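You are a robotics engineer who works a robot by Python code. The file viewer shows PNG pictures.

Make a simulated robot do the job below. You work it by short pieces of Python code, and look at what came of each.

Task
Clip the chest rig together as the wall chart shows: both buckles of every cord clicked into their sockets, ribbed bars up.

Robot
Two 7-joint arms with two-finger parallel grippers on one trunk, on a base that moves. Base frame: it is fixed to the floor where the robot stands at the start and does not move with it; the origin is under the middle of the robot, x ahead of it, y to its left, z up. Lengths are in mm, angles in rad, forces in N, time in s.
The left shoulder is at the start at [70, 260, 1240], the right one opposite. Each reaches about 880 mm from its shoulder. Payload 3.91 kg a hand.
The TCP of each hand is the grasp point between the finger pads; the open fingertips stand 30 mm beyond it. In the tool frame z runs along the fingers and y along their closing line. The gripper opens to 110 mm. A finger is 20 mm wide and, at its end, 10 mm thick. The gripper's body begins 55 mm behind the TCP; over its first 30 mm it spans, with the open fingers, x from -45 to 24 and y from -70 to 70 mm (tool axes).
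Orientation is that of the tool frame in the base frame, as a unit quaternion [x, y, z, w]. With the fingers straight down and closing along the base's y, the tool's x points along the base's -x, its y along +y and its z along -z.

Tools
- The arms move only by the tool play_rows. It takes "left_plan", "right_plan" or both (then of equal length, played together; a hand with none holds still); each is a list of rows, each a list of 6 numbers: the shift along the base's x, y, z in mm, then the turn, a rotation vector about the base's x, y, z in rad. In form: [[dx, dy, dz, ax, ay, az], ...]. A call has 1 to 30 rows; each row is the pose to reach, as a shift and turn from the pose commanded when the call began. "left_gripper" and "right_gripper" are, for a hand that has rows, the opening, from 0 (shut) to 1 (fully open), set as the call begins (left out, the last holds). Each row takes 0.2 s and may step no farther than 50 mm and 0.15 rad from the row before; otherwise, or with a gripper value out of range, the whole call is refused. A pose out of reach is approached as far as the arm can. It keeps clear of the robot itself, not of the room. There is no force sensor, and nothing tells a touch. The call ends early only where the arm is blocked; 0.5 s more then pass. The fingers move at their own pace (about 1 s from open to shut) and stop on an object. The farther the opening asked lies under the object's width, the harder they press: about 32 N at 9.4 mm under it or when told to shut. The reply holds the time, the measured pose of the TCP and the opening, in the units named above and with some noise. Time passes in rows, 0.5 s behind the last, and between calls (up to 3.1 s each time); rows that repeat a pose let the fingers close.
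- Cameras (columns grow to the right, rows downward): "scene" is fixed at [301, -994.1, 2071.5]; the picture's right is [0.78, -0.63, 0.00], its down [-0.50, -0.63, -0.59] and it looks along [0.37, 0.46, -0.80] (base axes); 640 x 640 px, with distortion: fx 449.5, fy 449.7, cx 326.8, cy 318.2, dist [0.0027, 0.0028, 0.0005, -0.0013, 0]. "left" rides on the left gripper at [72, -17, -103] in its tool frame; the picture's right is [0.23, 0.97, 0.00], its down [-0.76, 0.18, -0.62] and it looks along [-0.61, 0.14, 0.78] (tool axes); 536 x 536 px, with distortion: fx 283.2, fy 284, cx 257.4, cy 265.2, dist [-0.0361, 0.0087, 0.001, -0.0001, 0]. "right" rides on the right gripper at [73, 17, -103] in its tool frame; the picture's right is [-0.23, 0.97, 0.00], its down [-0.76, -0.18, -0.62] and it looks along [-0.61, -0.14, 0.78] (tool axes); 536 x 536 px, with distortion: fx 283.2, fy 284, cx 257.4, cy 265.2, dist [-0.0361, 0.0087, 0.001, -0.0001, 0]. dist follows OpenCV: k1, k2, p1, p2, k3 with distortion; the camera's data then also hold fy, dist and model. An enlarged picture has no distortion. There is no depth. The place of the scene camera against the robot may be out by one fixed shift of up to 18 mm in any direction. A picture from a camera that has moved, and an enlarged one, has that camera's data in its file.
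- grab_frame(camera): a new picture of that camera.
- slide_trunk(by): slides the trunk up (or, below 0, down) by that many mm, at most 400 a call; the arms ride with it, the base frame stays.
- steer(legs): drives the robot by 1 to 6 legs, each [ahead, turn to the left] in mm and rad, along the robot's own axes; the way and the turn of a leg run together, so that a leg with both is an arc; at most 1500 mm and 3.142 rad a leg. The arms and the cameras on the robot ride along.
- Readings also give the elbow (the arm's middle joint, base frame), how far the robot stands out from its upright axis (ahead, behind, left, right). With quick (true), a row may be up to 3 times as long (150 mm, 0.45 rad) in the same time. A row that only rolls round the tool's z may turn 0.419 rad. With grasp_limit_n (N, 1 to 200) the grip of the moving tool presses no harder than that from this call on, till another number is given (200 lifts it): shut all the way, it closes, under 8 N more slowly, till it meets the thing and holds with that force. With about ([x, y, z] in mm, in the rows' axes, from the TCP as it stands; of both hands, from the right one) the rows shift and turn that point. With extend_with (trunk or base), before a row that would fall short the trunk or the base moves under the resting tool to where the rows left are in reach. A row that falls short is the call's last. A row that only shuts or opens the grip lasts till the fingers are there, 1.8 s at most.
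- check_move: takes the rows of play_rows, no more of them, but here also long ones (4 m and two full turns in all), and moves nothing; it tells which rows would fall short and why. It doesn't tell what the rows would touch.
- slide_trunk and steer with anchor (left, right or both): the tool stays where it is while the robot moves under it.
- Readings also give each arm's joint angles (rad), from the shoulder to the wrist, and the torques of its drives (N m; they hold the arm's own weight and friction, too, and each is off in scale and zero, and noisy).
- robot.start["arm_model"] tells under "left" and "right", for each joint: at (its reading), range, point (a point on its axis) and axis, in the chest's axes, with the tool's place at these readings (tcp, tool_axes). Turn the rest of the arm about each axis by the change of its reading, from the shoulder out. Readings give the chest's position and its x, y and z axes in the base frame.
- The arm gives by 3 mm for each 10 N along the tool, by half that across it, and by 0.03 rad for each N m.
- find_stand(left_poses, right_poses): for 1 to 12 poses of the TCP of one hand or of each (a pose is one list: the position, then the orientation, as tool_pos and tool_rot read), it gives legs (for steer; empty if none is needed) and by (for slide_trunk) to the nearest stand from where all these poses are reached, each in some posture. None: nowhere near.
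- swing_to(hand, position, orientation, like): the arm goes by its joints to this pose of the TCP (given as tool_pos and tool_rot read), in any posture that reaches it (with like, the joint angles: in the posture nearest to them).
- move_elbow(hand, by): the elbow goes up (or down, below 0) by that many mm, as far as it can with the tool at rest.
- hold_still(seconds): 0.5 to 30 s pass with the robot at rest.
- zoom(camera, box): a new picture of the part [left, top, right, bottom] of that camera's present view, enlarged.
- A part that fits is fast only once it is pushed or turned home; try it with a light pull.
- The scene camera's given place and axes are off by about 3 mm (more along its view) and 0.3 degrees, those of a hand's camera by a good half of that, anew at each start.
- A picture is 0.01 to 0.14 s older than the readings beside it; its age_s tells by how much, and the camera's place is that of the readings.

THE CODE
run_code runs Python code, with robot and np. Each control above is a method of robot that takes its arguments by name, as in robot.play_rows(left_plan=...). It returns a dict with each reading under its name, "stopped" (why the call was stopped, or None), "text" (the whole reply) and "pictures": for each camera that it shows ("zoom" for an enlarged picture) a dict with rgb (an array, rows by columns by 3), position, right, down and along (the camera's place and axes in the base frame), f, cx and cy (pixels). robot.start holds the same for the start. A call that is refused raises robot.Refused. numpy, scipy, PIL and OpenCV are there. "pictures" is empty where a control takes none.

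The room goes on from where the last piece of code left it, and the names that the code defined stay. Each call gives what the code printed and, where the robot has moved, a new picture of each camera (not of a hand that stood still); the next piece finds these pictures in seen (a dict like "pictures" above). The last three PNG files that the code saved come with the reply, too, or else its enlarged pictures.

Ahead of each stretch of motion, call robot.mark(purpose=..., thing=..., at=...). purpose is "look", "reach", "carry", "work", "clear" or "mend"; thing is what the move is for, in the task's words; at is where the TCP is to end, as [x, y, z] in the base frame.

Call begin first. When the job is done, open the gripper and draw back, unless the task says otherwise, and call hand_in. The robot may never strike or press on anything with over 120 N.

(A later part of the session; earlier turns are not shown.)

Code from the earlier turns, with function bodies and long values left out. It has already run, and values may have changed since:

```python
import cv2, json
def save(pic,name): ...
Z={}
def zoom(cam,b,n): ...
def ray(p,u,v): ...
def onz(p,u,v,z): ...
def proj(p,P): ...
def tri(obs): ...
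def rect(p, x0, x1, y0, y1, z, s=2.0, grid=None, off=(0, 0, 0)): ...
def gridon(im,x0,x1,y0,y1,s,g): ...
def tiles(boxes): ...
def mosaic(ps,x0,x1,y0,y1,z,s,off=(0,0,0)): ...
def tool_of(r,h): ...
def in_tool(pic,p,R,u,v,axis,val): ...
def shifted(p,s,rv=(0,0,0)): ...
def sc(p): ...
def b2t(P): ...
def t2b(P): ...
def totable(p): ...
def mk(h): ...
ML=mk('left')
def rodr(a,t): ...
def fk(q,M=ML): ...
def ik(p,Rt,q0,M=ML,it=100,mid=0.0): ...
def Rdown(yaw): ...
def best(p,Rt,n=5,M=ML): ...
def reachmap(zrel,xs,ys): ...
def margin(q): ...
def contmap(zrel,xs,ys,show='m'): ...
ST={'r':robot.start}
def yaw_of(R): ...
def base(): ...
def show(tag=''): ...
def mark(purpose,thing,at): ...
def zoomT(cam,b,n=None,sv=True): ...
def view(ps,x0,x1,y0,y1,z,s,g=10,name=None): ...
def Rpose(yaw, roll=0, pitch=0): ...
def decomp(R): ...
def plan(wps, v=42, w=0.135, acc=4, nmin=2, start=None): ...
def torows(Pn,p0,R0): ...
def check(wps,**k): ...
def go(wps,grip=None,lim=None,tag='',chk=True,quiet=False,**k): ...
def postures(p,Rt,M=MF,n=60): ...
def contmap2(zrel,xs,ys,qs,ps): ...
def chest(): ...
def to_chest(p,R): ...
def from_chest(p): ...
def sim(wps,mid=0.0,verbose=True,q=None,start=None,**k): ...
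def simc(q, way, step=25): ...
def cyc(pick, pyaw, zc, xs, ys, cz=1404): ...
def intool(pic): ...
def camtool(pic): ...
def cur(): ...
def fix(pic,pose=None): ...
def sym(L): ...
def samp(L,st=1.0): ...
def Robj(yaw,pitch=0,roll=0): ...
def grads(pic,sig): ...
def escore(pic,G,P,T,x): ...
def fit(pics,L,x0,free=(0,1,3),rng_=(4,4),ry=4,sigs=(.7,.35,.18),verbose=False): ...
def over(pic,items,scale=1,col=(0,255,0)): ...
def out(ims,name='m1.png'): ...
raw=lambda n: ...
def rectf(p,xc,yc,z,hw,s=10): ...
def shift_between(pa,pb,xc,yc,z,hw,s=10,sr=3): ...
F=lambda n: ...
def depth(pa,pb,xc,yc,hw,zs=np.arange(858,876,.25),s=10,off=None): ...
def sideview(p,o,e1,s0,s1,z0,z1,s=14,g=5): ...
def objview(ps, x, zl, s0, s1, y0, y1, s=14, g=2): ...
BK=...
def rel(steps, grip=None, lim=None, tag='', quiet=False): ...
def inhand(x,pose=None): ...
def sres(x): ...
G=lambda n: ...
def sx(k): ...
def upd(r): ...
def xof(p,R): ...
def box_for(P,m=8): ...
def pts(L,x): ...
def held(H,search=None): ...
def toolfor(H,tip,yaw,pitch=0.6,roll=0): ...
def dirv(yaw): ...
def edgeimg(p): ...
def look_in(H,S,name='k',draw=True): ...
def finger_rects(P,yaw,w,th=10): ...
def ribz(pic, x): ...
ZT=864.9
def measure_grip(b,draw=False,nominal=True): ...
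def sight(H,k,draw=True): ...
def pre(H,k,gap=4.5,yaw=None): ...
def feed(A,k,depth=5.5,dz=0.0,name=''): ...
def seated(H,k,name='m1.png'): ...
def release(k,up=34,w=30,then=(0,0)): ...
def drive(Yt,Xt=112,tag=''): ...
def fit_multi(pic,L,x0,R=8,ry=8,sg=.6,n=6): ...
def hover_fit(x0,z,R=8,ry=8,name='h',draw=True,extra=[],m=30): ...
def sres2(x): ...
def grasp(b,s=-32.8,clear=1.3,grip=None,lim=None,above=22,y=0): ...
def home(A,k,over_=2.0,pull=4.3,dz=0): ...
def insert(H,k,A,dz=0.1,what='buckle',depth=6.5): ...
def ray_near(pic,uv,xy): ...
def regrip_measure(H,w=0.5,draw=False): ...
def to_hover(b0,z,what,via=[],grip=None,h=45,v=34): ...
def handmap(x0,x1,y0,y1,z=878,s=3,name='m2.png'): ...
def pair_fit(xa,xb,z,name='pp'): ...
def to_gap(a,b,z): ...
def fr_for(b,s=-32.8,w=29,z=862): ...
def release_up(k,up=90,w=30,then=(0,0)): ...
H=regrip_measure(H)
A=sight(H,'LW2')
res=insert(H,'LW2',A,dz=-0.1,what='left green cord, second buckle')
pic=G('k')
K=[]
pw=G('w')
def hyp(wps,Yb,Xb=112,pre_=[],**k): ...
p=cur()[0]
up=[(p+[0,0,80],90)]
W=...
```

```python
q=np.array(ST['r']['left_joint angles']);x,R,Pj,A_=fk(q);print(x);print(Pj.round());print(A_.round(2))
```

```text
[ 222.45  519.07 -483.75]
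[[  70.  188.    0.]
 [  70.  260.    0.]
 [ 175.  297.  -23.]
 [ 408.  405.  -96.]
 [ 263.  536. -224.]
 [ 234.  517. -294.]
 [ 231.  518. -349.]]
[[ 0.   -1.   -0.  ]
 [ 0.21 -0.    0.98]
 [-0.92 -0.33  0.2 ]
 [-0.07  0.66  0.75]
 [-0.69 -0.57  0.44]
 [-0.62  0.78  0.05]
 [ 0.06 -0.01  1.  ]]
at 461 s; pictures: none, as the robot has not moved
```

```python
def rel_ik(P,yaw,roll,pitch,Xb,Yb,hd,cz,q0,mid=0.0):
    A=Robj(hd);pc=A.T@(np.array(P,float)-[Xb,Yb,cz]);Rc=A.T@Rpose(yaw,roll,pitch)
    q,e=ik(pc,Rc,q0,ML,it=120,mid=mid);x,R,Pj,Ax=fk(q);W=(A@Pj.T).T+[Xb,Yb,cz]
    return q,e,W
qYL=np.array([1.3,.9,2.2,.9,1.1,.1,0.]);qYR=np.array([1.3,.8,2.2,.9,1.1,.1,2.9])
print('YL')
for Xb in(112,140):
  for Yb in(-380,-450,-520):
    for cz in(1402,1340):
        o=[rel_ik([924,y,919],-90,0,3.3,Xb,Yb,-90,cz,qYL) for y in(-602,-640)]
        print(Xb,Yb,cz,o[1][0].round(2),'err %.0f %.0f'%(o[0][1],o[1][1]),'elbow',o[1][2][3].round(),'j5',o[1][2][4].round())
print('YR')
for Xb,hd in((112,-90),(140,-90),(140,-75),(140,-60)):
  for Yb in(-690,-760):
    for cz in(1402,1340,1280):
        o=[rel_ik([925,y,919],90,0,3.3,Xb,Yb,hd,cz,qYR) for y in(-1025,-1062)]
        print(Xb,hd,Yb,cz,o[1][0].round(2),'err %.0f %.0f'%(o[0][1],o[1][1]),'elbow',o[1][2][3].round(),'j5',o[1][2][4].round())
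```

```text
YL
112 -380 1402 [ 0.95  1.03  2.54  0.43  1.13  0.17 -0.1 ] err 0 13 elbow [ 706. -580. 1277.] j5 [ 919. -612. 1184.]
112 -380 1340 [ 1.25  0.99  2.2   0.72  1.21  0.1  -0.22] err 0 0 elbow [ 702. -622. 1264.] j5 [ 922. -617. 1185.]
112 -450 1402 [ 0.93  1.05  2.46  0.63  1.16  0.01 -0.26] err 0 0 elbow [ 710. -642. 1281.] j5 [ 924. -624. 1186.]
112 -450 1340 [ 1.2   1.02  2.17  0.87  1.26 -0.02 -0.38] err 0 0 elbow [ 709. -677. 1261.] j5 [ 925. -626. 1186.]
112 -520 1402 [ 0.81  1.1   2.52  0.71  1.19 -0.07 -0.4 ] err 0 0 elbow [ 718. -685. 1278.] j5 [ 926. -630. 1186.]
112 -520 1340 [ 1.1   1.1   2.22  0.93  1.3  -0.08 -0.52] err 0 0 elbow [ 720. -715. 1256.] j5 [ 927. -630. 1186.]
140 -380 1402 [ 1.1   0.91  2.32  0.76  1.12  0.01 -0.22] err 0 0 elbow [ 713. -632. 1287.] j5 [ 924. -624. 1186.]
140 -380 1340 [ 1.3   0.87  2.1   0.96  1.23 -0.02 -0.31] err 0 0 elbow [ 707. -660. 1266.] j5 [ 924. -626. 1186.]
140 -450 1402 [ 1.04  0.94  2.31  0.9   1.18 -0.11 -0.37] err 0 0 elbow [ 720. -685. 1282.] j5 [ 927. -632. 1186.]
140 -450 1340 [ 1.24  0.93  2.09  1.08  1.28 -0.11 -0.48] err 0 0 elbow [ 719. -709. 1259.] j5 [ 928. -632. 1186.]
140 -520 1402 [ 0.93  1.01  2.38  0.95  1.22 -0.18 -0.51] err 0 0 elbow [ 732. -723. 1275.] j5 [ 931. -637. 1186.]
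140 -520 1340 [ 1.15  1.02  2.14  1.13  1.33 -0.16 -0.62] err 0 0 elbow [ 735. -745. 1252.] j5 [ 931. -635. 1186.]
YR
112 -90 -690 1402 [1.15 0.91 2.54 0.45 1.12 0.61 2.97] err 39 154 elbow [ 681. -950. 1289.] j5 [  882. -1021.  1192.]
112 -90 -690 1340 [1.35 0.95 2.54 0.52 0.94 0.61 2.97] err 36 28 elbow [ 690. -955. 1269.] j5 [  895. -1023.  1180.]
112 -90 -690 1280 [1.5  1.   2.54 0.49 0.97 0.79 2.95] err 0 6 elbow [ 700. -947. 1241.] j5 [  910. -1020.  1167.]
112 -90 -760 1402 [1.12 0.96 2.54 0.54 0.98 0.38 2.97] err 13 26 elbow [  692. -1001.  1292.] j5 [  899. -1041.  1189.]
112 -90 -760 1340 [1.28 1.02 2.48 0.53 1.05 0.52 2.96] err 0 0 elbow [ 705. -996. 1265.] j5 [  918. -1039.  1178.]
112 -90 -760 1280 [1.5  0.96 2.14 0.7  1.18 0.42 2.97] err 0 0 elbow [  697. -1024.  1250.] j5 [  920. -1046.  1181.]
140 -90 -690 1402 [1.24 0.85 2.54 0.61 0.89 0.45 2.97] err 15 33 elbow [ 697. -974. 1301.] j5 [  894. -1031.  1189.]
140 -90 -690 1340 [1.36 0.92 2.54 0.57 0.94 0.62 2.97] err 0 3 elbow [ 712. -965. 1271.] j5 [  915. -1031.  1175.]
140 -90 -690 1280 [1.58 0.87 2.3  0.73 1.02 0.58 2.96] err 0 0 elbow [ 705. -985. 1262.] j5 [  917. -1035.  1176.]
140 -90 -760 1402 [1.14 0.93 2.54 0.58 0.99 0.39 2.97] err 0 1 elbow [  715. -1010.  1291.] j5 [  919. -1048.  1182.]
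140 -90 -760 1340 [1.34 0.87 2.18 0.79 1.14 0.25 2.97] err 0 0 elbow [  705. -1046.  1272.] j5 [  922. -1058.  1185.]
140 -90 -760 1280 [1.52 0.82 2.   0.94 1.22 0.25 2.91] err 0 0 elbow [  697. -1065.  1255.] j5 [  920. -1059.  1185.]
140 -75 -690 1402 [1.32 0.55 2.54 0.53 0.8  0.71 2.78] err 99 137 elbow [ 693. -921. 1300.] j5 [  880. -1009.  1189.]
140 -75 -690 1340 [1.51 0.54 2.54 0.72 0.73 0.73 2.73] err 9 87 elbow [ 694. -938. 1295.] j5 [  884. -1014.  1181.]
140 -75 -690 1280 [1.56 0.6  2.54 0.57 0.87 0.8  2.97] err 0 13 elbow [ 708. -922. 1251.] j5 [  906. -1015.  1167.]
140 -75 -760 1402 [1.33 0.61 2.54 0.65 0.81 0.57 2.77] err 0 61 elbow [ 706. -976. 1307.] j5 [  898. -1031.  1183.]
140 -75 -760 1340 [1.43 0.63 2.42 0.64 0.95 0.57 2.96] err 0 0 elbow [ 715. -977. 1277.] j5 [  918. -1036.  1176.]
140 -75 -760 1280 [1.58 0.57 2.23 0.8  1.05 0.51 2.97] err 0 0 elbow [ 705. -998. 1265.] j5 [  918. -1039.  1178.]
140 -60 -690 1402 [1.27 0.32 2.54 0.21 0.71 0.95 2.97] err 140 170 elbow [ 684. -838. 1274.] j5 [ 858. -974. 1196.]
140 -60 -690 1340 [1.46 0.26 2.54 0.51 0.73 0.69 2.97] err 57 84 elbow [ 677. -872. 1273.] j5 [ 860. -983. 1180.]
140 -60 -690 1280 [1.56 0.26 2.54 0.56 0.78 0.77 2.97] err 42 68 elbow [ 680. -875. 1252.] j5 [ 870. -986. 1171.]
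140 -60 -760 1402 [1.24 0.4  2.54 0.2  0.87 0.84 2.97] err 89 115 elbow [ 700. -880. 1267.] j5 [ 885. -998. 1185.]
140 -60 -760 1340 [1.44 0.35 2.54 0.5  0.82 0.71 2.97] err 13 35 elbow [ 698. -915. 1268.] j5 [  890. -1010.  1174.]
140 -60 -760 1280 [1.61 0.32 2.54 0.7  0.75 0.82 2.75] err 0 61 elbow [ 694. -930. 1268.] j5 [  891. -1012.  1171.]
at 461 s; pictures: none, as the robot has not moved
```

```python
zoomT('scene',[370,490,520,640],'foot')
zoomT('scene',[470,380,640,550],'corner')
r=robot.grab_frame(camera='right')['pictures']['right'];save(r,'r.png');Z['r']=dict(r)
```

```text
at 461 s; pictures: foot.png, corner.png, r.png
```

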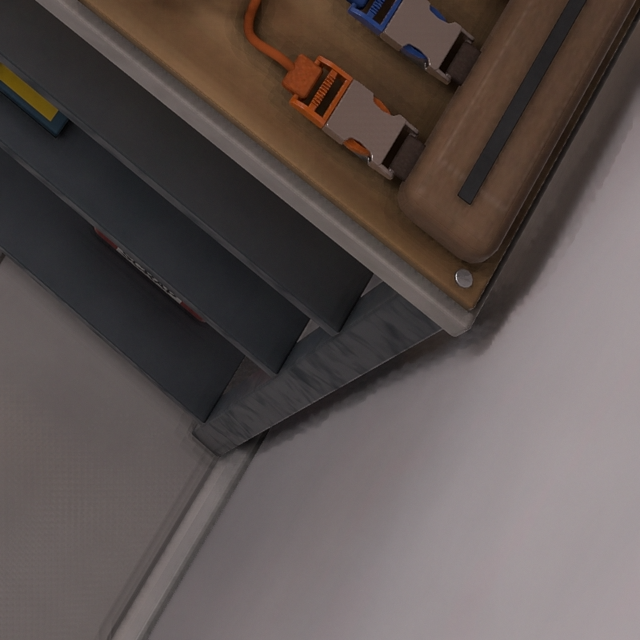

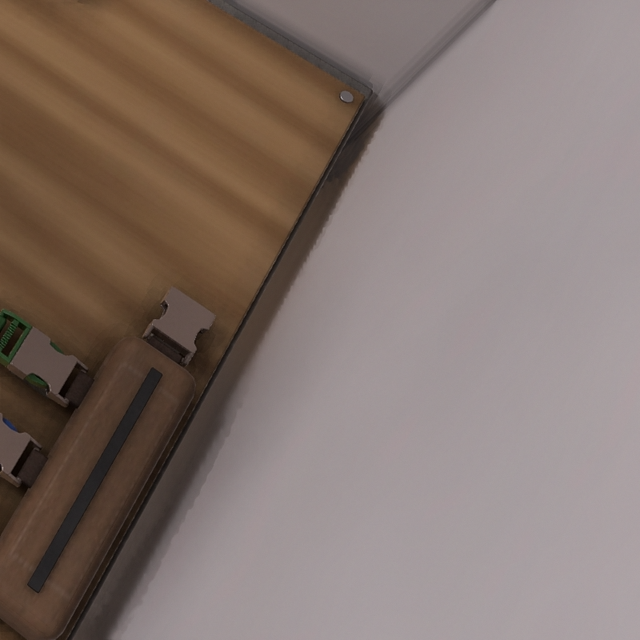

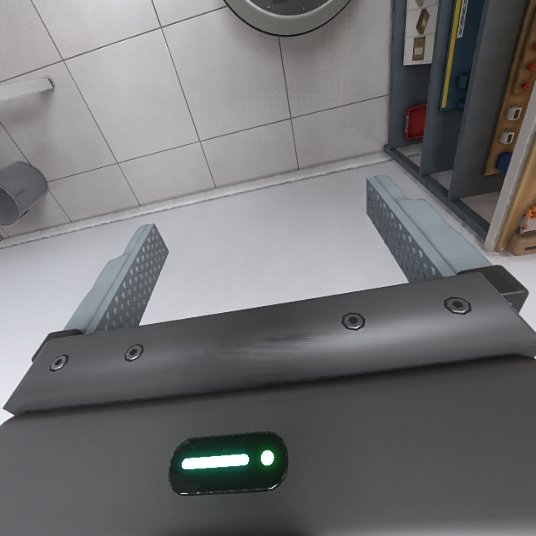

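```python
pf=G('foot');print('leg foot',onz(pf,192,432,0).round(),onz(pf,215,457,0).round())
print('skirting bottom',onz(pf,205,478,0).round(),onz(pf,105,635,0).round())
print('table corner top',onz(pf,470,318,860.3).round(),'front edge',onz(pf,300,207,860.3).round())
pc=G('corner')
for u,v in[(365,100),(235,340),(70,630)]: print('board edge',onz(pc,u,v,871.8).round())
# the room's vertical corner line between back wall and side wall
o,d1=ray(pc,497,0);o,d2=ray(pc,385,107)
for d in(d1,d2): print('corner ray at X=1000',(o+d*(1000-o[0])/d[0]).round(),'at X=1020',(o+d*(1020-o[0])/d[0]).round())
# skirting top edge against the wall
for z in(60,80,100):print(z,onz(pf,262,440,z).round(),onz(pf,147,638,z).round())
```

```text
leg foot [  473. -1185.     0.] [  470. -1212.     0.]
skirting bottom [  450. -1214.     0.] [  295. -1211.     0.]
table corner top [  464. -1213.   860.] front edge [  452. -1110.   860.]
board edge [  982. -1209.   872.]
board edge [  746. -1211.   872.]
board edge [  505. -1209.   872.]
corner ray at X=1000 [ 1000. -1227.  1026.] at X=1020 [ 1020. -1231.  1002.]
corner ray at X=1000 [ 1000. -1226.   853.] at X=1020 [ 1020. -1230.   826.]
60 [  497. -1233.    60.] [  311. -1234.    60.]
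80 [  493. -1231.    80.] [  309. -1232.    80.]
100 [  489. -1229.   100.] [  307. -1230.   100.]
at 461 s; pictures: none, as the robot has not moved
```

```python
LOG=[]
def so():
    r=ST['r'];q=np.array(r['left_joint angles']);x,R,Pj,Ax=fk(q);X,Y,h=base();LOG.append((q,r['stands out']))
    print('stands out',r['stands out'],'-> left edge X %.0f, front edge Y %.0f'%(X+r['stands out'][2],Y-r['stands out'][0]),'| model elbow',Pj[3].round(),'j5',Pj[4].round(),'j6',Pj[5].round(),'tcp',x.round())
def drive(Yt,Xt=140,tag=''):
    X,Y,h=base();L=Y-Yt;e=np.radians(h+90)
    a=L/2;t1=(Xt-X-e*(1.5*a))/a;t2=-e-t1
    if abs(t1)>.2 or abs(t2)>.2 or (abs(t1)<.02 and abs(t2)<.03): legs=[[float(L),float(-e)]]
    else: legs=[[float(a),float(t1)],[float(a),float(t2)]]
    y0=decomp(cur()[1])[0];r=upd(robot.steer(legs=legs));ST['yaw']+=(decomp(cur()[1])[0]-y0+180)%360-180;print(legs);show(tag)
    if r['stopped']:print(r['text'])
    return r
so()
release_up('LW2',up=90,then=(50,30))
mid=(K[1]+K[2])/2;Ph=mid[:3]-41.5*dirv(mid[3]);Ph[2]=932
mark('reach','gap between the jammed red cords',[Ph[0],Ph[1],ZT+26.9])
drive(-55);so()
go([([770,-90,1000],5),([810,70,965],-72),(Ph,mid[3])],v=40,grip=0);so()
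a,b=pair_fit(K[1],K[2],ZT)
out([over(F('pp'),[(BK,a),(BK,b)],1.5)])
```

```text
stands out [481.0, 284.0, 597.0, 494.0] -> left edge X 707, front edge Y -861 | model elbow [408. 405. -96.] j5 [ 263.  536. -224.] j6 [ 234.  517. -294.] tcp [ 222.  519. -484.]
[[-162.6142262567746, -0.18365371639710565], [-162.6142262567746, 0.1827056633137425]]
 t=465.6 tcp [ 711.61 -246.58 1006.87] yaw 92.21 z-axis [0.006, 0.058, -0.998] w 29.6 stop None
   q [1.543, 0.492, 2.112, 2.107, 1.065, -0.257, 2.224] tau [20.02, 1.05, -5.74, -0.22, -0.24, 0.2, 0.02] base [143.21 -54.46 -89.54] chest z 1403.2
stands out [468.0, 284.0, 644.0, 494.0] -> left edge X 787, front edge Y -522 | model elbow [390. 462. -25.] j5 [ 219.  582. -131.] j6 [ 203.  566. -205.] tcp [ 193.  568. -395.]
 t=471.6 tcp [818.96 111.52 931.84] yaw -92.21 z-axis [-0.002, -0.003, -1.0] w 0.0 stop None
   q [1.735, 1.723, 2.243, 1.419, 0.744, 0.091, -1.658] tau [-13.04, -2.48, -4.24, -2.05, -0.2, 0.05, 0.06] base [143.21 -54.46 -89.54] chest z 1399.1
stands out [397.0, 284.0, 733.0, 494.0] -> left edge X 876, front edge Y -451 | model elbow [ -7. 630. -32.] j5 [-166.  669. -200.] j6 [-166.  676. -278.] tcp [-165.  675. -468.]
[832.85  69.78 864.9  -91.76  -2.5    0.  ] 0.56 [803.44  70.7  864.9  -90.75  -2.5    0.  ] 0.57 [ -0.01 -29.43   0.  ]
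at 472 s; pictures: scene, right, left, m1.png
```

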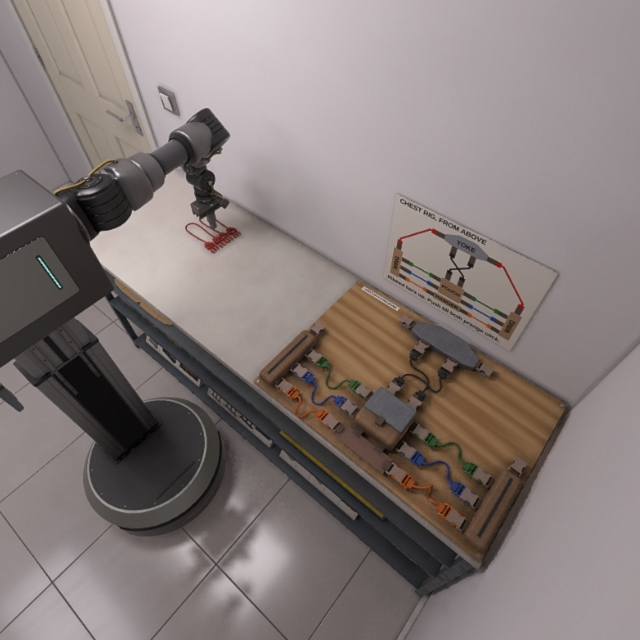

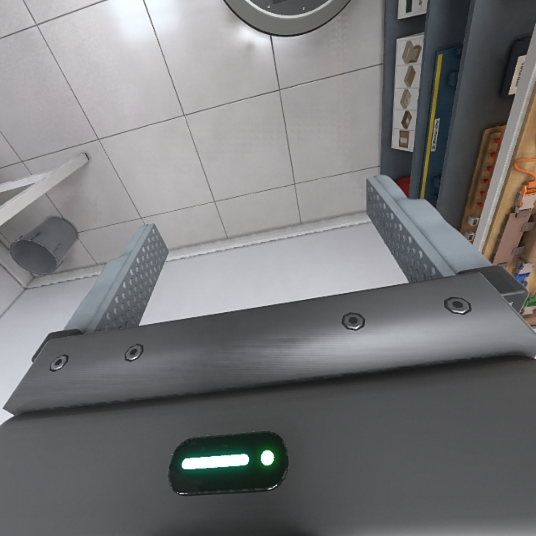

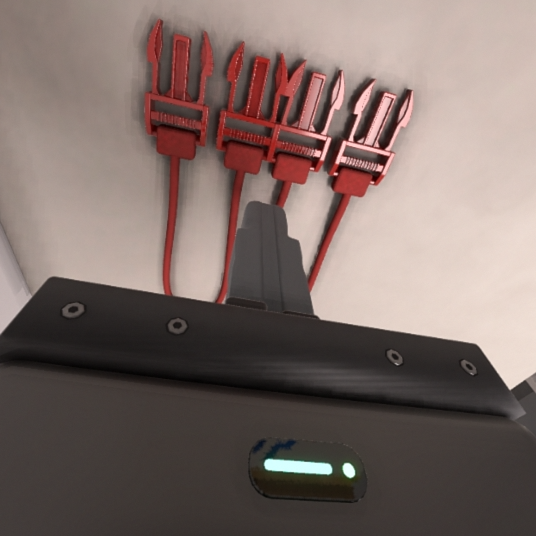

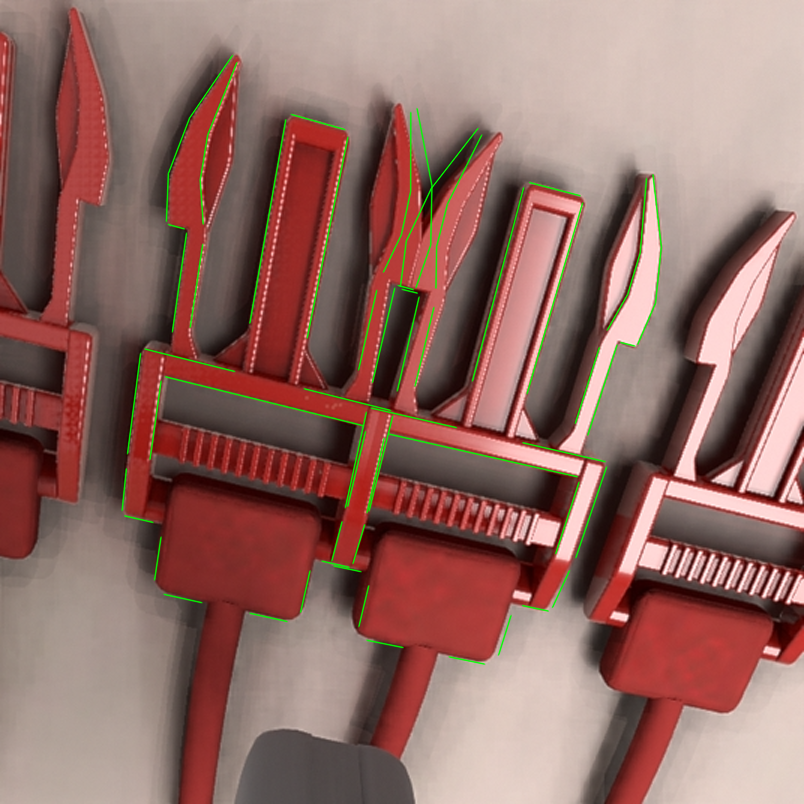

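```python
to_gap(a,b,ZT+0.6)
mark('work','ease the jammed red buckles apart',cur()[0])
rel([[0,0,0]]*2,grip=7.6)
zoomT('scene',[160,175,280,295],'k')
zoomT('left',[190,50,390,250],'t')
```

```text
in gap t=473.4 tcp [818.17 110.41 892.42] yaw -91.44 z-axis [-0.001, 0.003, -1.0] w 0.0 stop None
   q [1.967, 1.799, 2.142, 1.323, 0.614, 0.115, -1.665] tau [-13.61, -6.67, -3.96, -2.51, 0.08, 0.06, -0.01] base [143.21 -54.46 -89.54] chest z 1402.4
 t=479.6 tcp [818.63 110.38 892.17] yaw -91.44 z-axis [-0.001, 0.003, -1.0] w 0.4 stop None
   q [1.969, 1.799, 2.142, 1.321, 0.613, 0.115, -1.665] tau [-13.09, -6.07, -3.9, -2.66, -0.08, 0.18, 0.05] base [143.21 -54.46 -89.54] chest z 1402.4
at 482 s; pictures: scene, left, k.png, t.png
```

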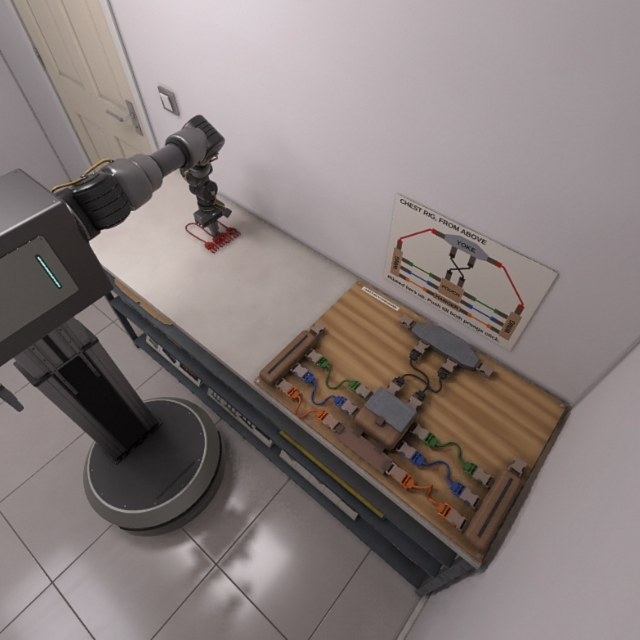

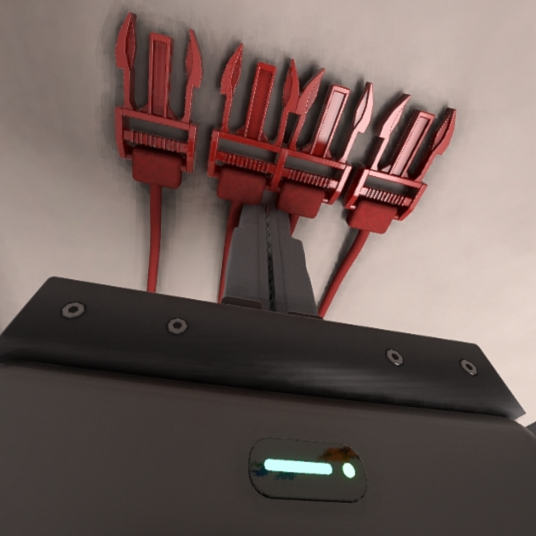

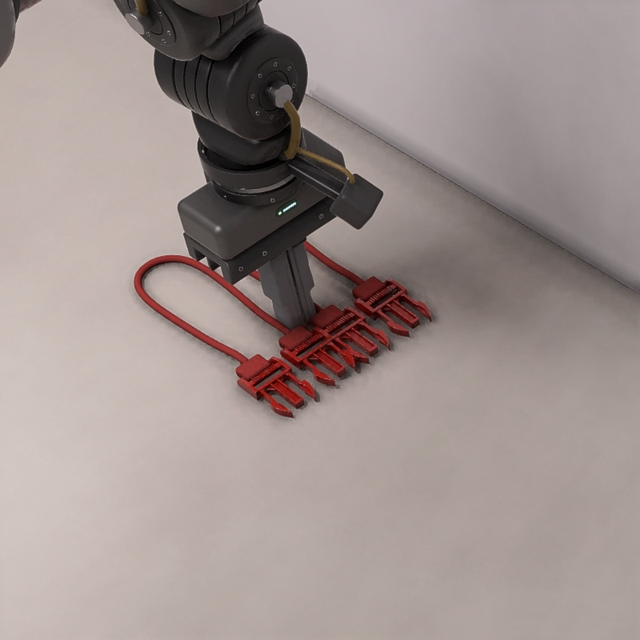

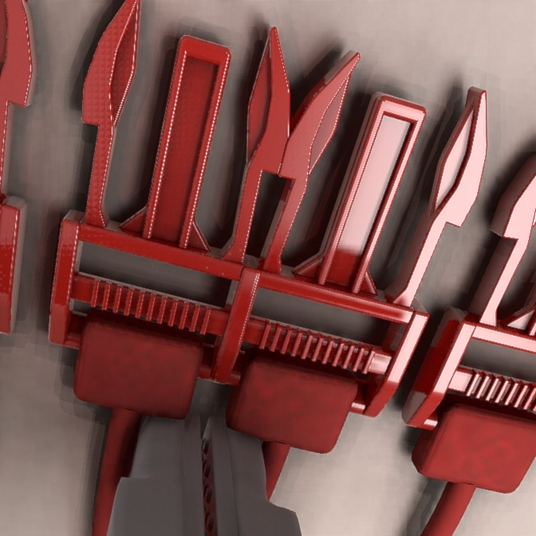

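```python
upd(robot.hold_still(seconds=0.5));show()
zoomT('scene',[160,175,280,295],'k')
zoomT('left',[190,50,390,250],'t')
```

```text
t=484.5 tcp [818.63 110.38 892.17] yaw -91.43 z-axis [-0.0, 0.003, -1.0] w 0.4 stop None
   q [1.967, 1.799, 2.142, 1.321, 0.613, 0.115, -1.665] tau [-12.68, -6.18, -3.7, -2.56, -0.05, 0.21, 0.0] base [143.21 -54.46 -89.54] chest z 1402.4
at 487 s; pictures: scene, k.png, t.png
```

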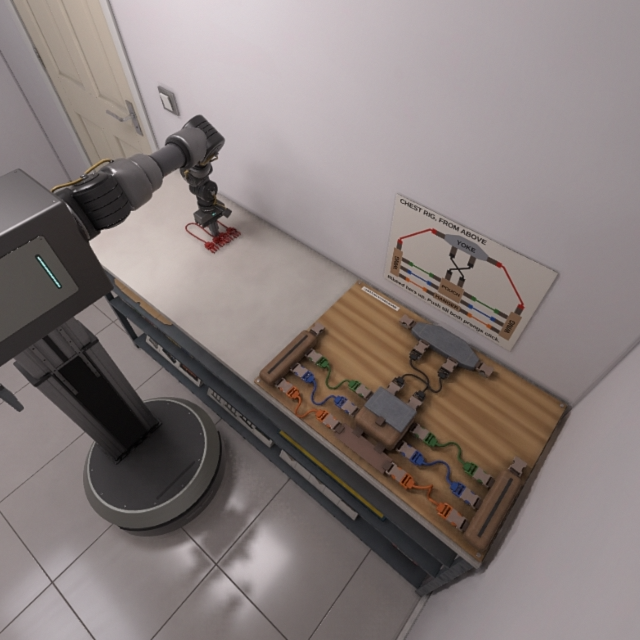

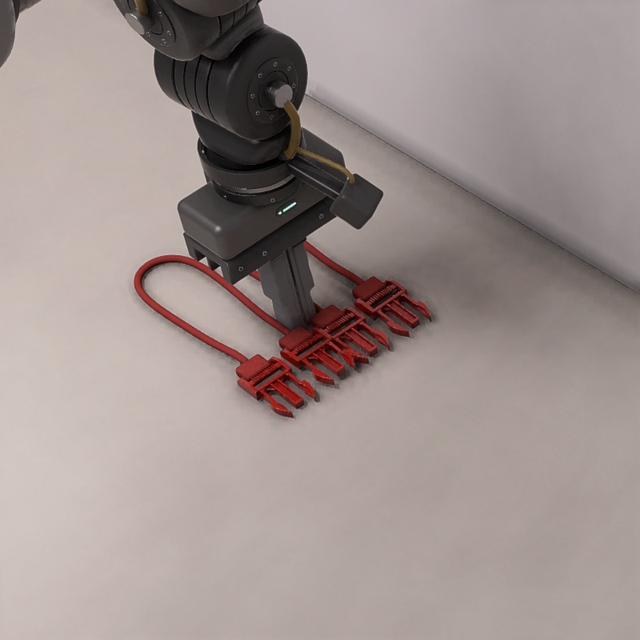

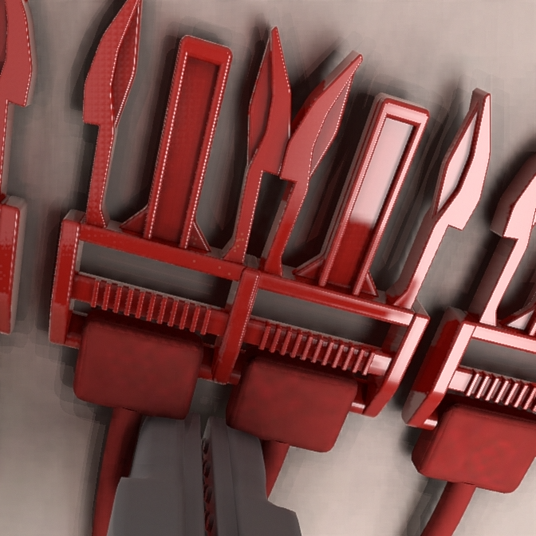

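```python
upd(robot.hold_still(seconds=4));show()
zoomT('scene',[160,175,280,295],'k')
zoomT('left',[190,50,390,250],'t')
```

```text
t=492.9 tcp [818.53 110.44 892.62] yaw -91.43 z-axis [-0.001, 0.003, -1.0] w 0.4 stop None
   q [1.967, 1.799, 2.142, 1.323, 0.614, 0.115, -1.665] tau [-12.9, -6.31, -3.5, -2.5, -0.04, 0.21, -0.02] base [143.21 -54.46 -89.54] chest z 1402.4
at 495 s; pictures: scene, left, k.png, t.png
```

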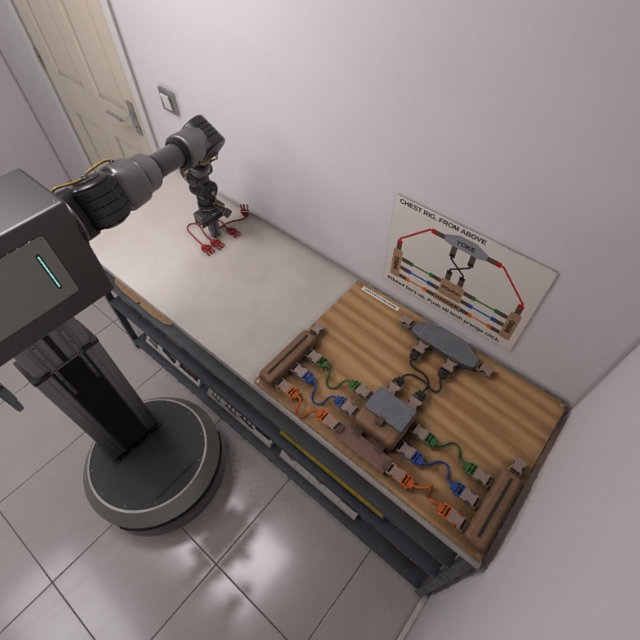

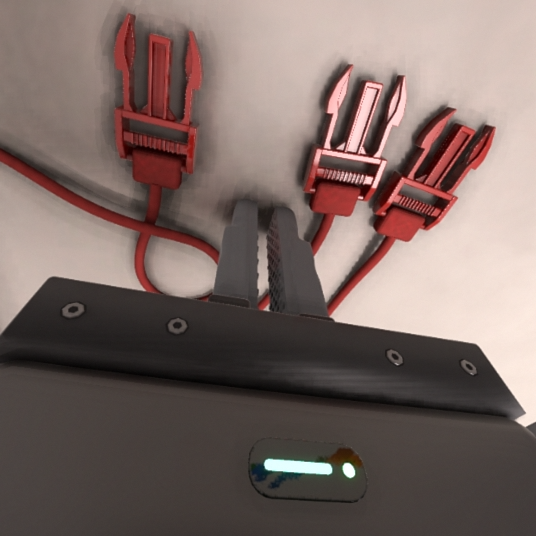

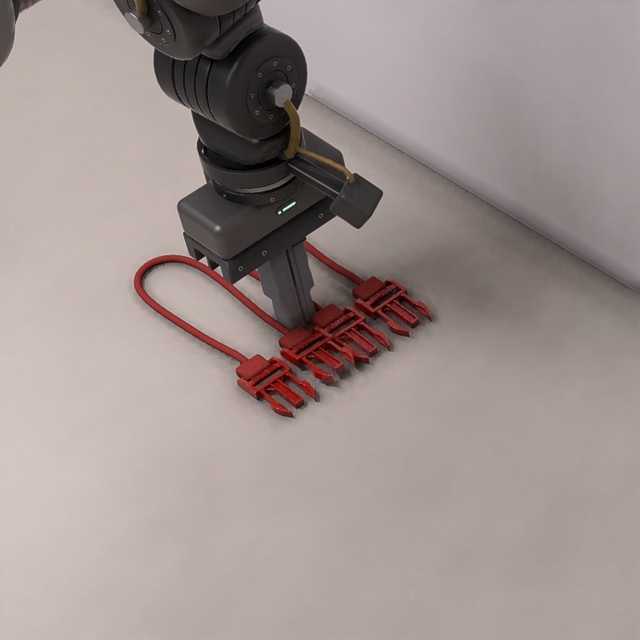

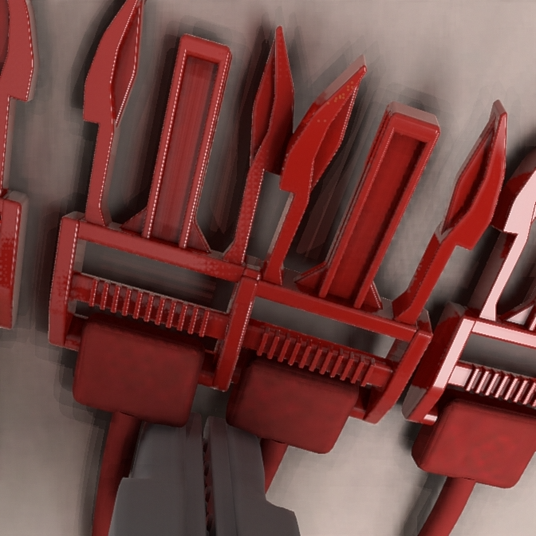

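```python
zoomT('scene',[175,180,275,280],'k')
zoomT('scene',[225,190,265,230],'k2')
r=robot.grab_frame(camera='left');save(r['pictures']['left'],'l.png')
```

```text
at 496 s; pictures: k.png, k2.png, l.png
```

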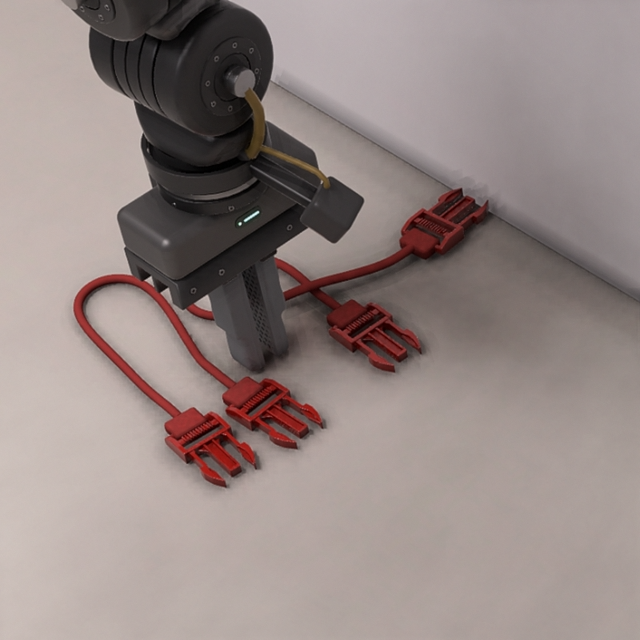

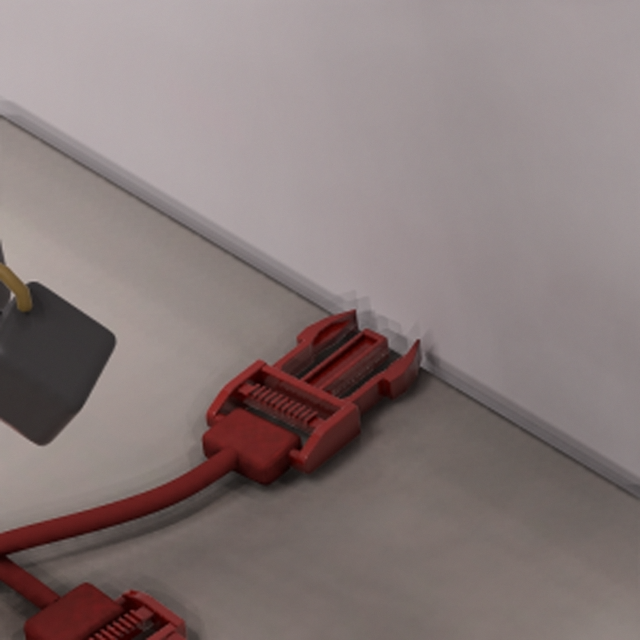

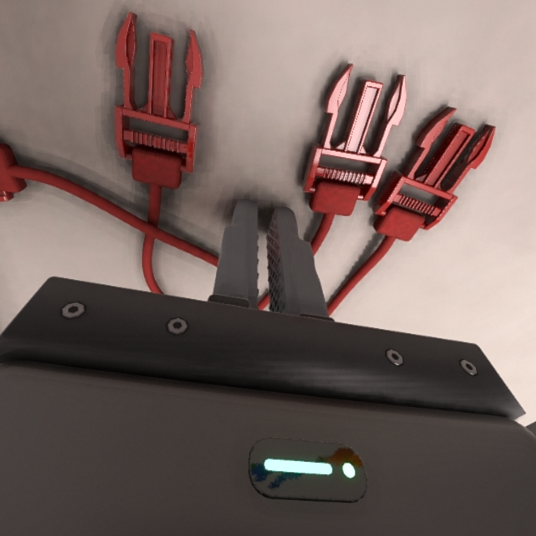

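```python
b=hover_fit(K[0],ZT,R=4,ry=4,draw=False)
Pg=b[:3]+Robj(b[3])@[-33.2,0,0];Pg[2]=ZT+26.7
fr=fix(robot.grab_frame(camera='left')['pictures']['left'],cur())
x0,x1,y0,y1,s=730,1010,10,250,3
ms=[]
for src in(fr,G('k')):
    m=gridon(mosaic([src],x0,x1,y0,y1,867,s),x0,x1,y0,y1,s,20)
    for sg in(1,-1):
        c=np.array([(Pg+Robj(b[3])@[u,sg*v,0])[:2] for u,v in[(-10,14.5),(10,14.5),(10,26.5),(-10,26.5)]])
        cv2.polylines(m,[np.c_[(y1-c[:,1])*s,(x1-c[:,0])*s].astype(np.int32)],True,(0,255,0),1)
    ms.append(m)
out(ms)
p=cur()[0]
reach=[(p+[0,0,20],-91.4),(Pg+[-10,1,30],b[3]),(Pg+[0,0,20],b[3]),(Pg,b[3])]
lift=[(Pg+[0,-2,14],b[3]),([872,75,1000],-92),([860,20,1120],-95),([835,-80,1220],-100),([815,-200,1258],-110)]
sim(reach+lift,verbose=3,v=28);print(check(reach+lift,v=28))
```

```text
buckle [871.58  68.84 864.9  -92.04  -2.5    0.  ] 0.54 | free [871.57  68.86 864.9  -92.11  -2.16  -0.15] 0.52 rib dz -0.46
1 [819. 110. 899. -91.] [ 1.95  1.79  2.14  1.34  0.63  0.11 -1.66] 0
4 [861. 103. 922. -92.] [ 1.9   1.75  2.14  1.22  0.69  0.21 -1.56] 0
7 [873.  94. 936. -92.] [ 1.87  1.71  2.14  1.22  0.73  0.22 -1.52] 0
10 [ 872.   70. 1014.  -92.] [ 1.66  1.51  1.99  1.4   1.07  0.09 -1.4 ] 0
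13 [ 865.   38. 1088.  -94.] [ 1.56  1.35  1.76  1.55  1.4   0.   -1.4 ] 0
16 [ 853.   -6. 1156.  -96.] [ 1.95  1.2   1.33  1.73  1.44  0.12 -1.49] 0
19 [ 838.  -64. 1211.  -99.] [ 2.07  1.    1.2   1.87  1.44  0.23 -1.52] 0
22 [ 825. -137. 1244. -104.] [ 2.06  0.79  1.21  1.95  1.44  0.31 -1.5 ] 0
25 [ 816. -194. 1257. -109.] [ 2.04  0.65  1.26  1.96  1.44  0.34 -1.46] 0
26 [ 815. -200. 1258. -110.] [ 2.04  0.64  1.27  1.96  1.44  0.35 -1.46] 0
(26, 'every row is in reach')
at 496 s; pictures: scene, m1.png
```

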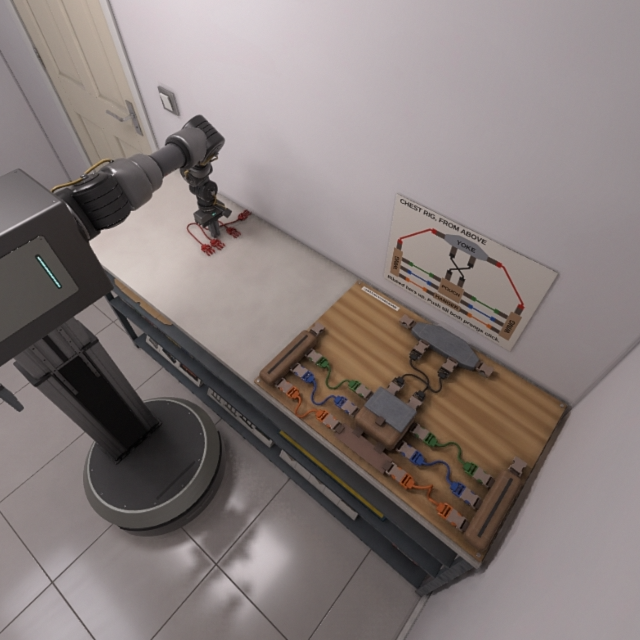

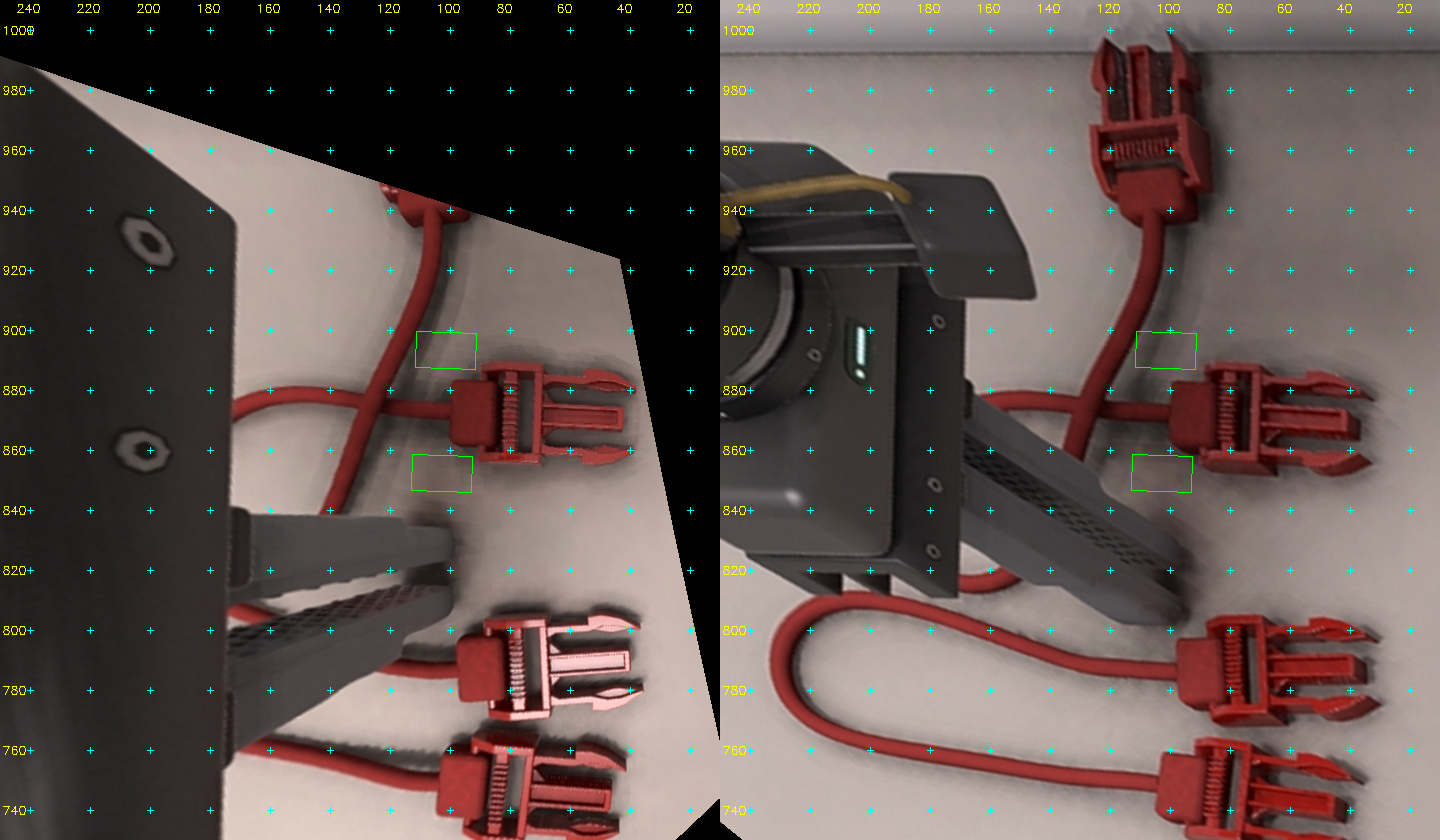

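```python
mark('reach','left red cord, first buckle',Pg)
go(reach[:3],v=22,grip=28,quiet=True)
b=hover_fit(b,ZT,R=3,ry=3,draw=False)
Pg=b[:3]+Robj(b[3])@[-33.0,0,0];Pg[2]=ZT+26.7
go([(Pg+[0,0,8],b[3]),(Pg,b[3])],v=18,quiet=True);rel([[0,0,0]],grip=0,tag='gripped')
H=measure_grip(b,draw=True)
T=pre(H,'LWT',yaw=-180);print(T);so()
```

```text
buckle [872.4   68.65 864.9  -92.12  -2.5    0.  ] 0.61 | free [872.42  68.64 864.92 -92.09  -2.22   0.29] 0.56 rib dz -0.19
gripped t=499.7 tcp [873.01 101.82 891.85] yaw -91.95 z-axis [0.005, -0.004, -1.0] w 21.0 stop None
   q [2.032, 1.827, 2.135, 1.1, 0.585, 0.279, -1.581] tau [-12.81, -7.43, -2.95, -3.49, -0.09, 0.15, 0.0] base [143.21 -54.46 -89.54] chest z 1402.4
grip [32.75  0.18 27.06] pose [871.85  68.97 864.93 -92.68  -1.94   0.04] free fit [865.89 -92.69  -1.48   0.07] 0.59
(array([ 805.71, -490.66,  919.29]), np.float64(-179.10900140191978), np.float64(0.2217100047506086), np.float64(2.9863607158414256))
stands out [398.0, 284.0, 786.0, 494.0] -> left edge X 929, front edge Y -452 | model elbow [-32. 619. -69.] j5 [-157.  707. -246.] j6 [-156.  729. -321.] tcp [-155.  730. -511.]
at 500 s; pictures: scene, left, m1.png
```

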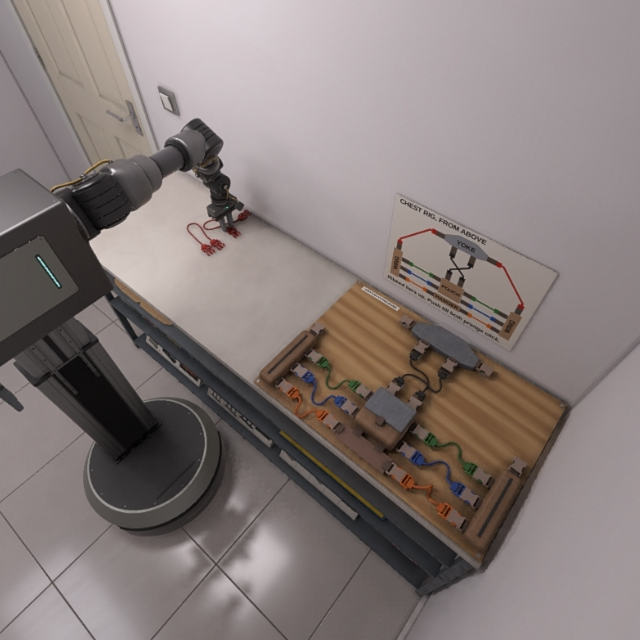

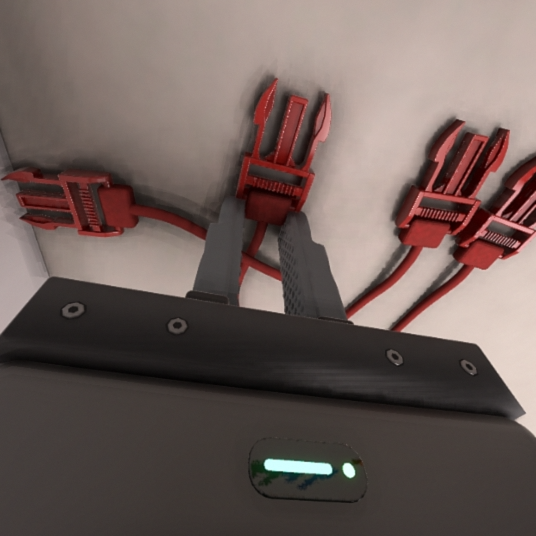

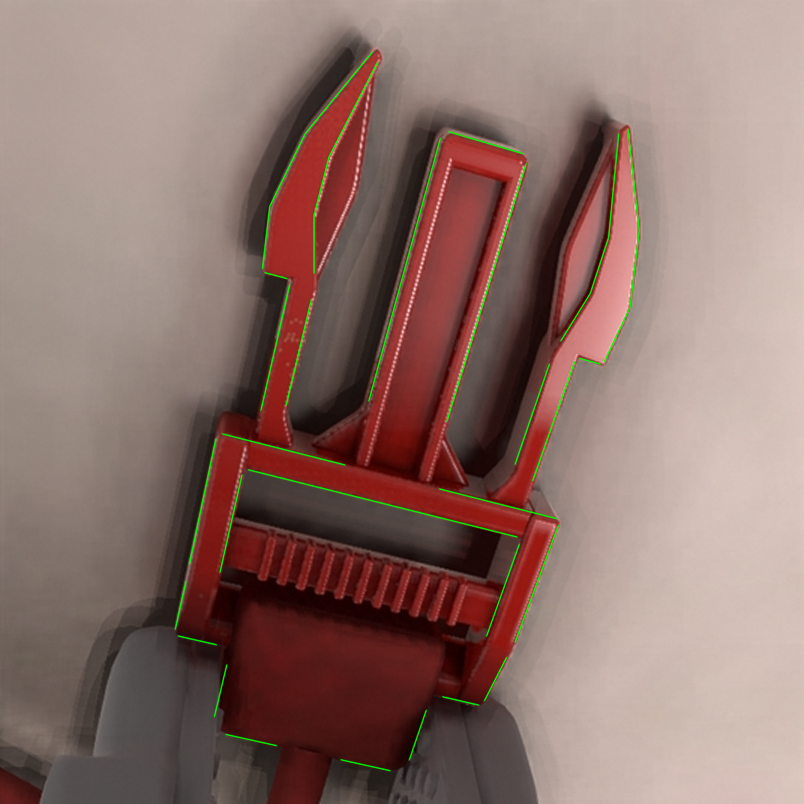

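```python
mark('carry','left red cord, first buckle to the top socket of the left wing',T[0])
p=cur()[0]
lift=[(p+[0,-4,12],-92),([872,68,1000],-92),([862,15,1120],-95),([840,-75,1222],-100),([818,-190,1262],-108)]
go(lift,v=25)
zoomT('scene',[215,170,335,290],'hang')
```

```text
t=504.9 tcp [ 819.61 -191.29 1262.33] yaw -108.28 z-axis [-0.004, 0.003, -1.0] w 21.0 stop None
   q [2.222, 0.613, 1.325, 1.963, 1.21, 0.421, -1.47] tau [13.22, -7.53, -5.99, -3.97, 0.01, 0.16, 0.06] base [143.21 -54.46 -89.54] chest z 1402.2
at 506 s; pictures: scene, left, hang.png
```

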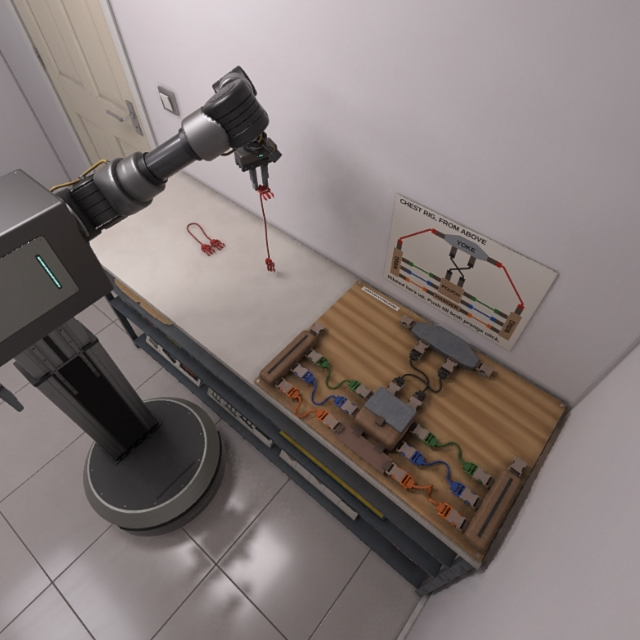

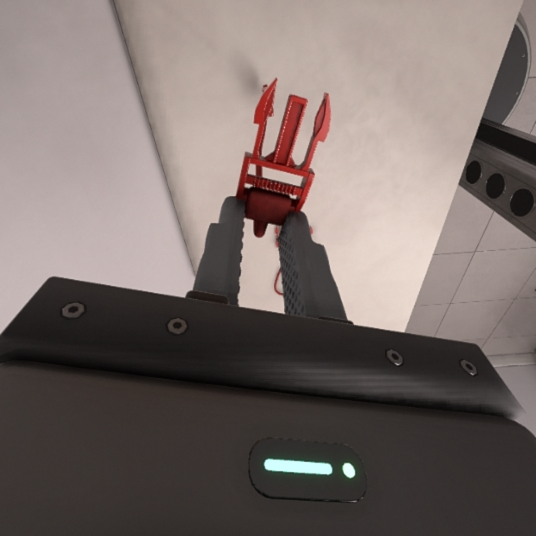

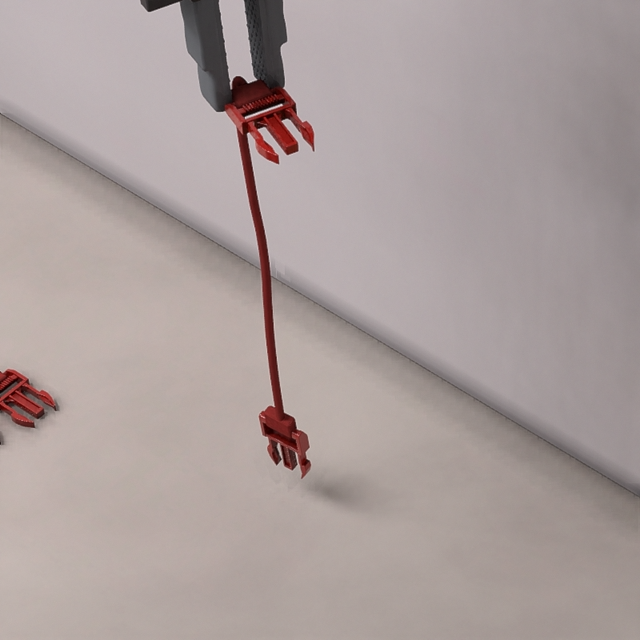

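```python
ims=[]
for i in range(6):
    zoomT('scene',[250,243,290,283],'hg',False);ims.append(cv2.resize(G('hg')['rgb'],(320,320),interpolation=cv2.INTER_AREA))
out([np.vstack([np.hstack(ims[:3]),np.hstack(ims[3:])])],'m1.png')
zoomT('left',[220,75,300,155],'hl')
```

```text
at 514 s; pictures: m1.png, hl.png
```

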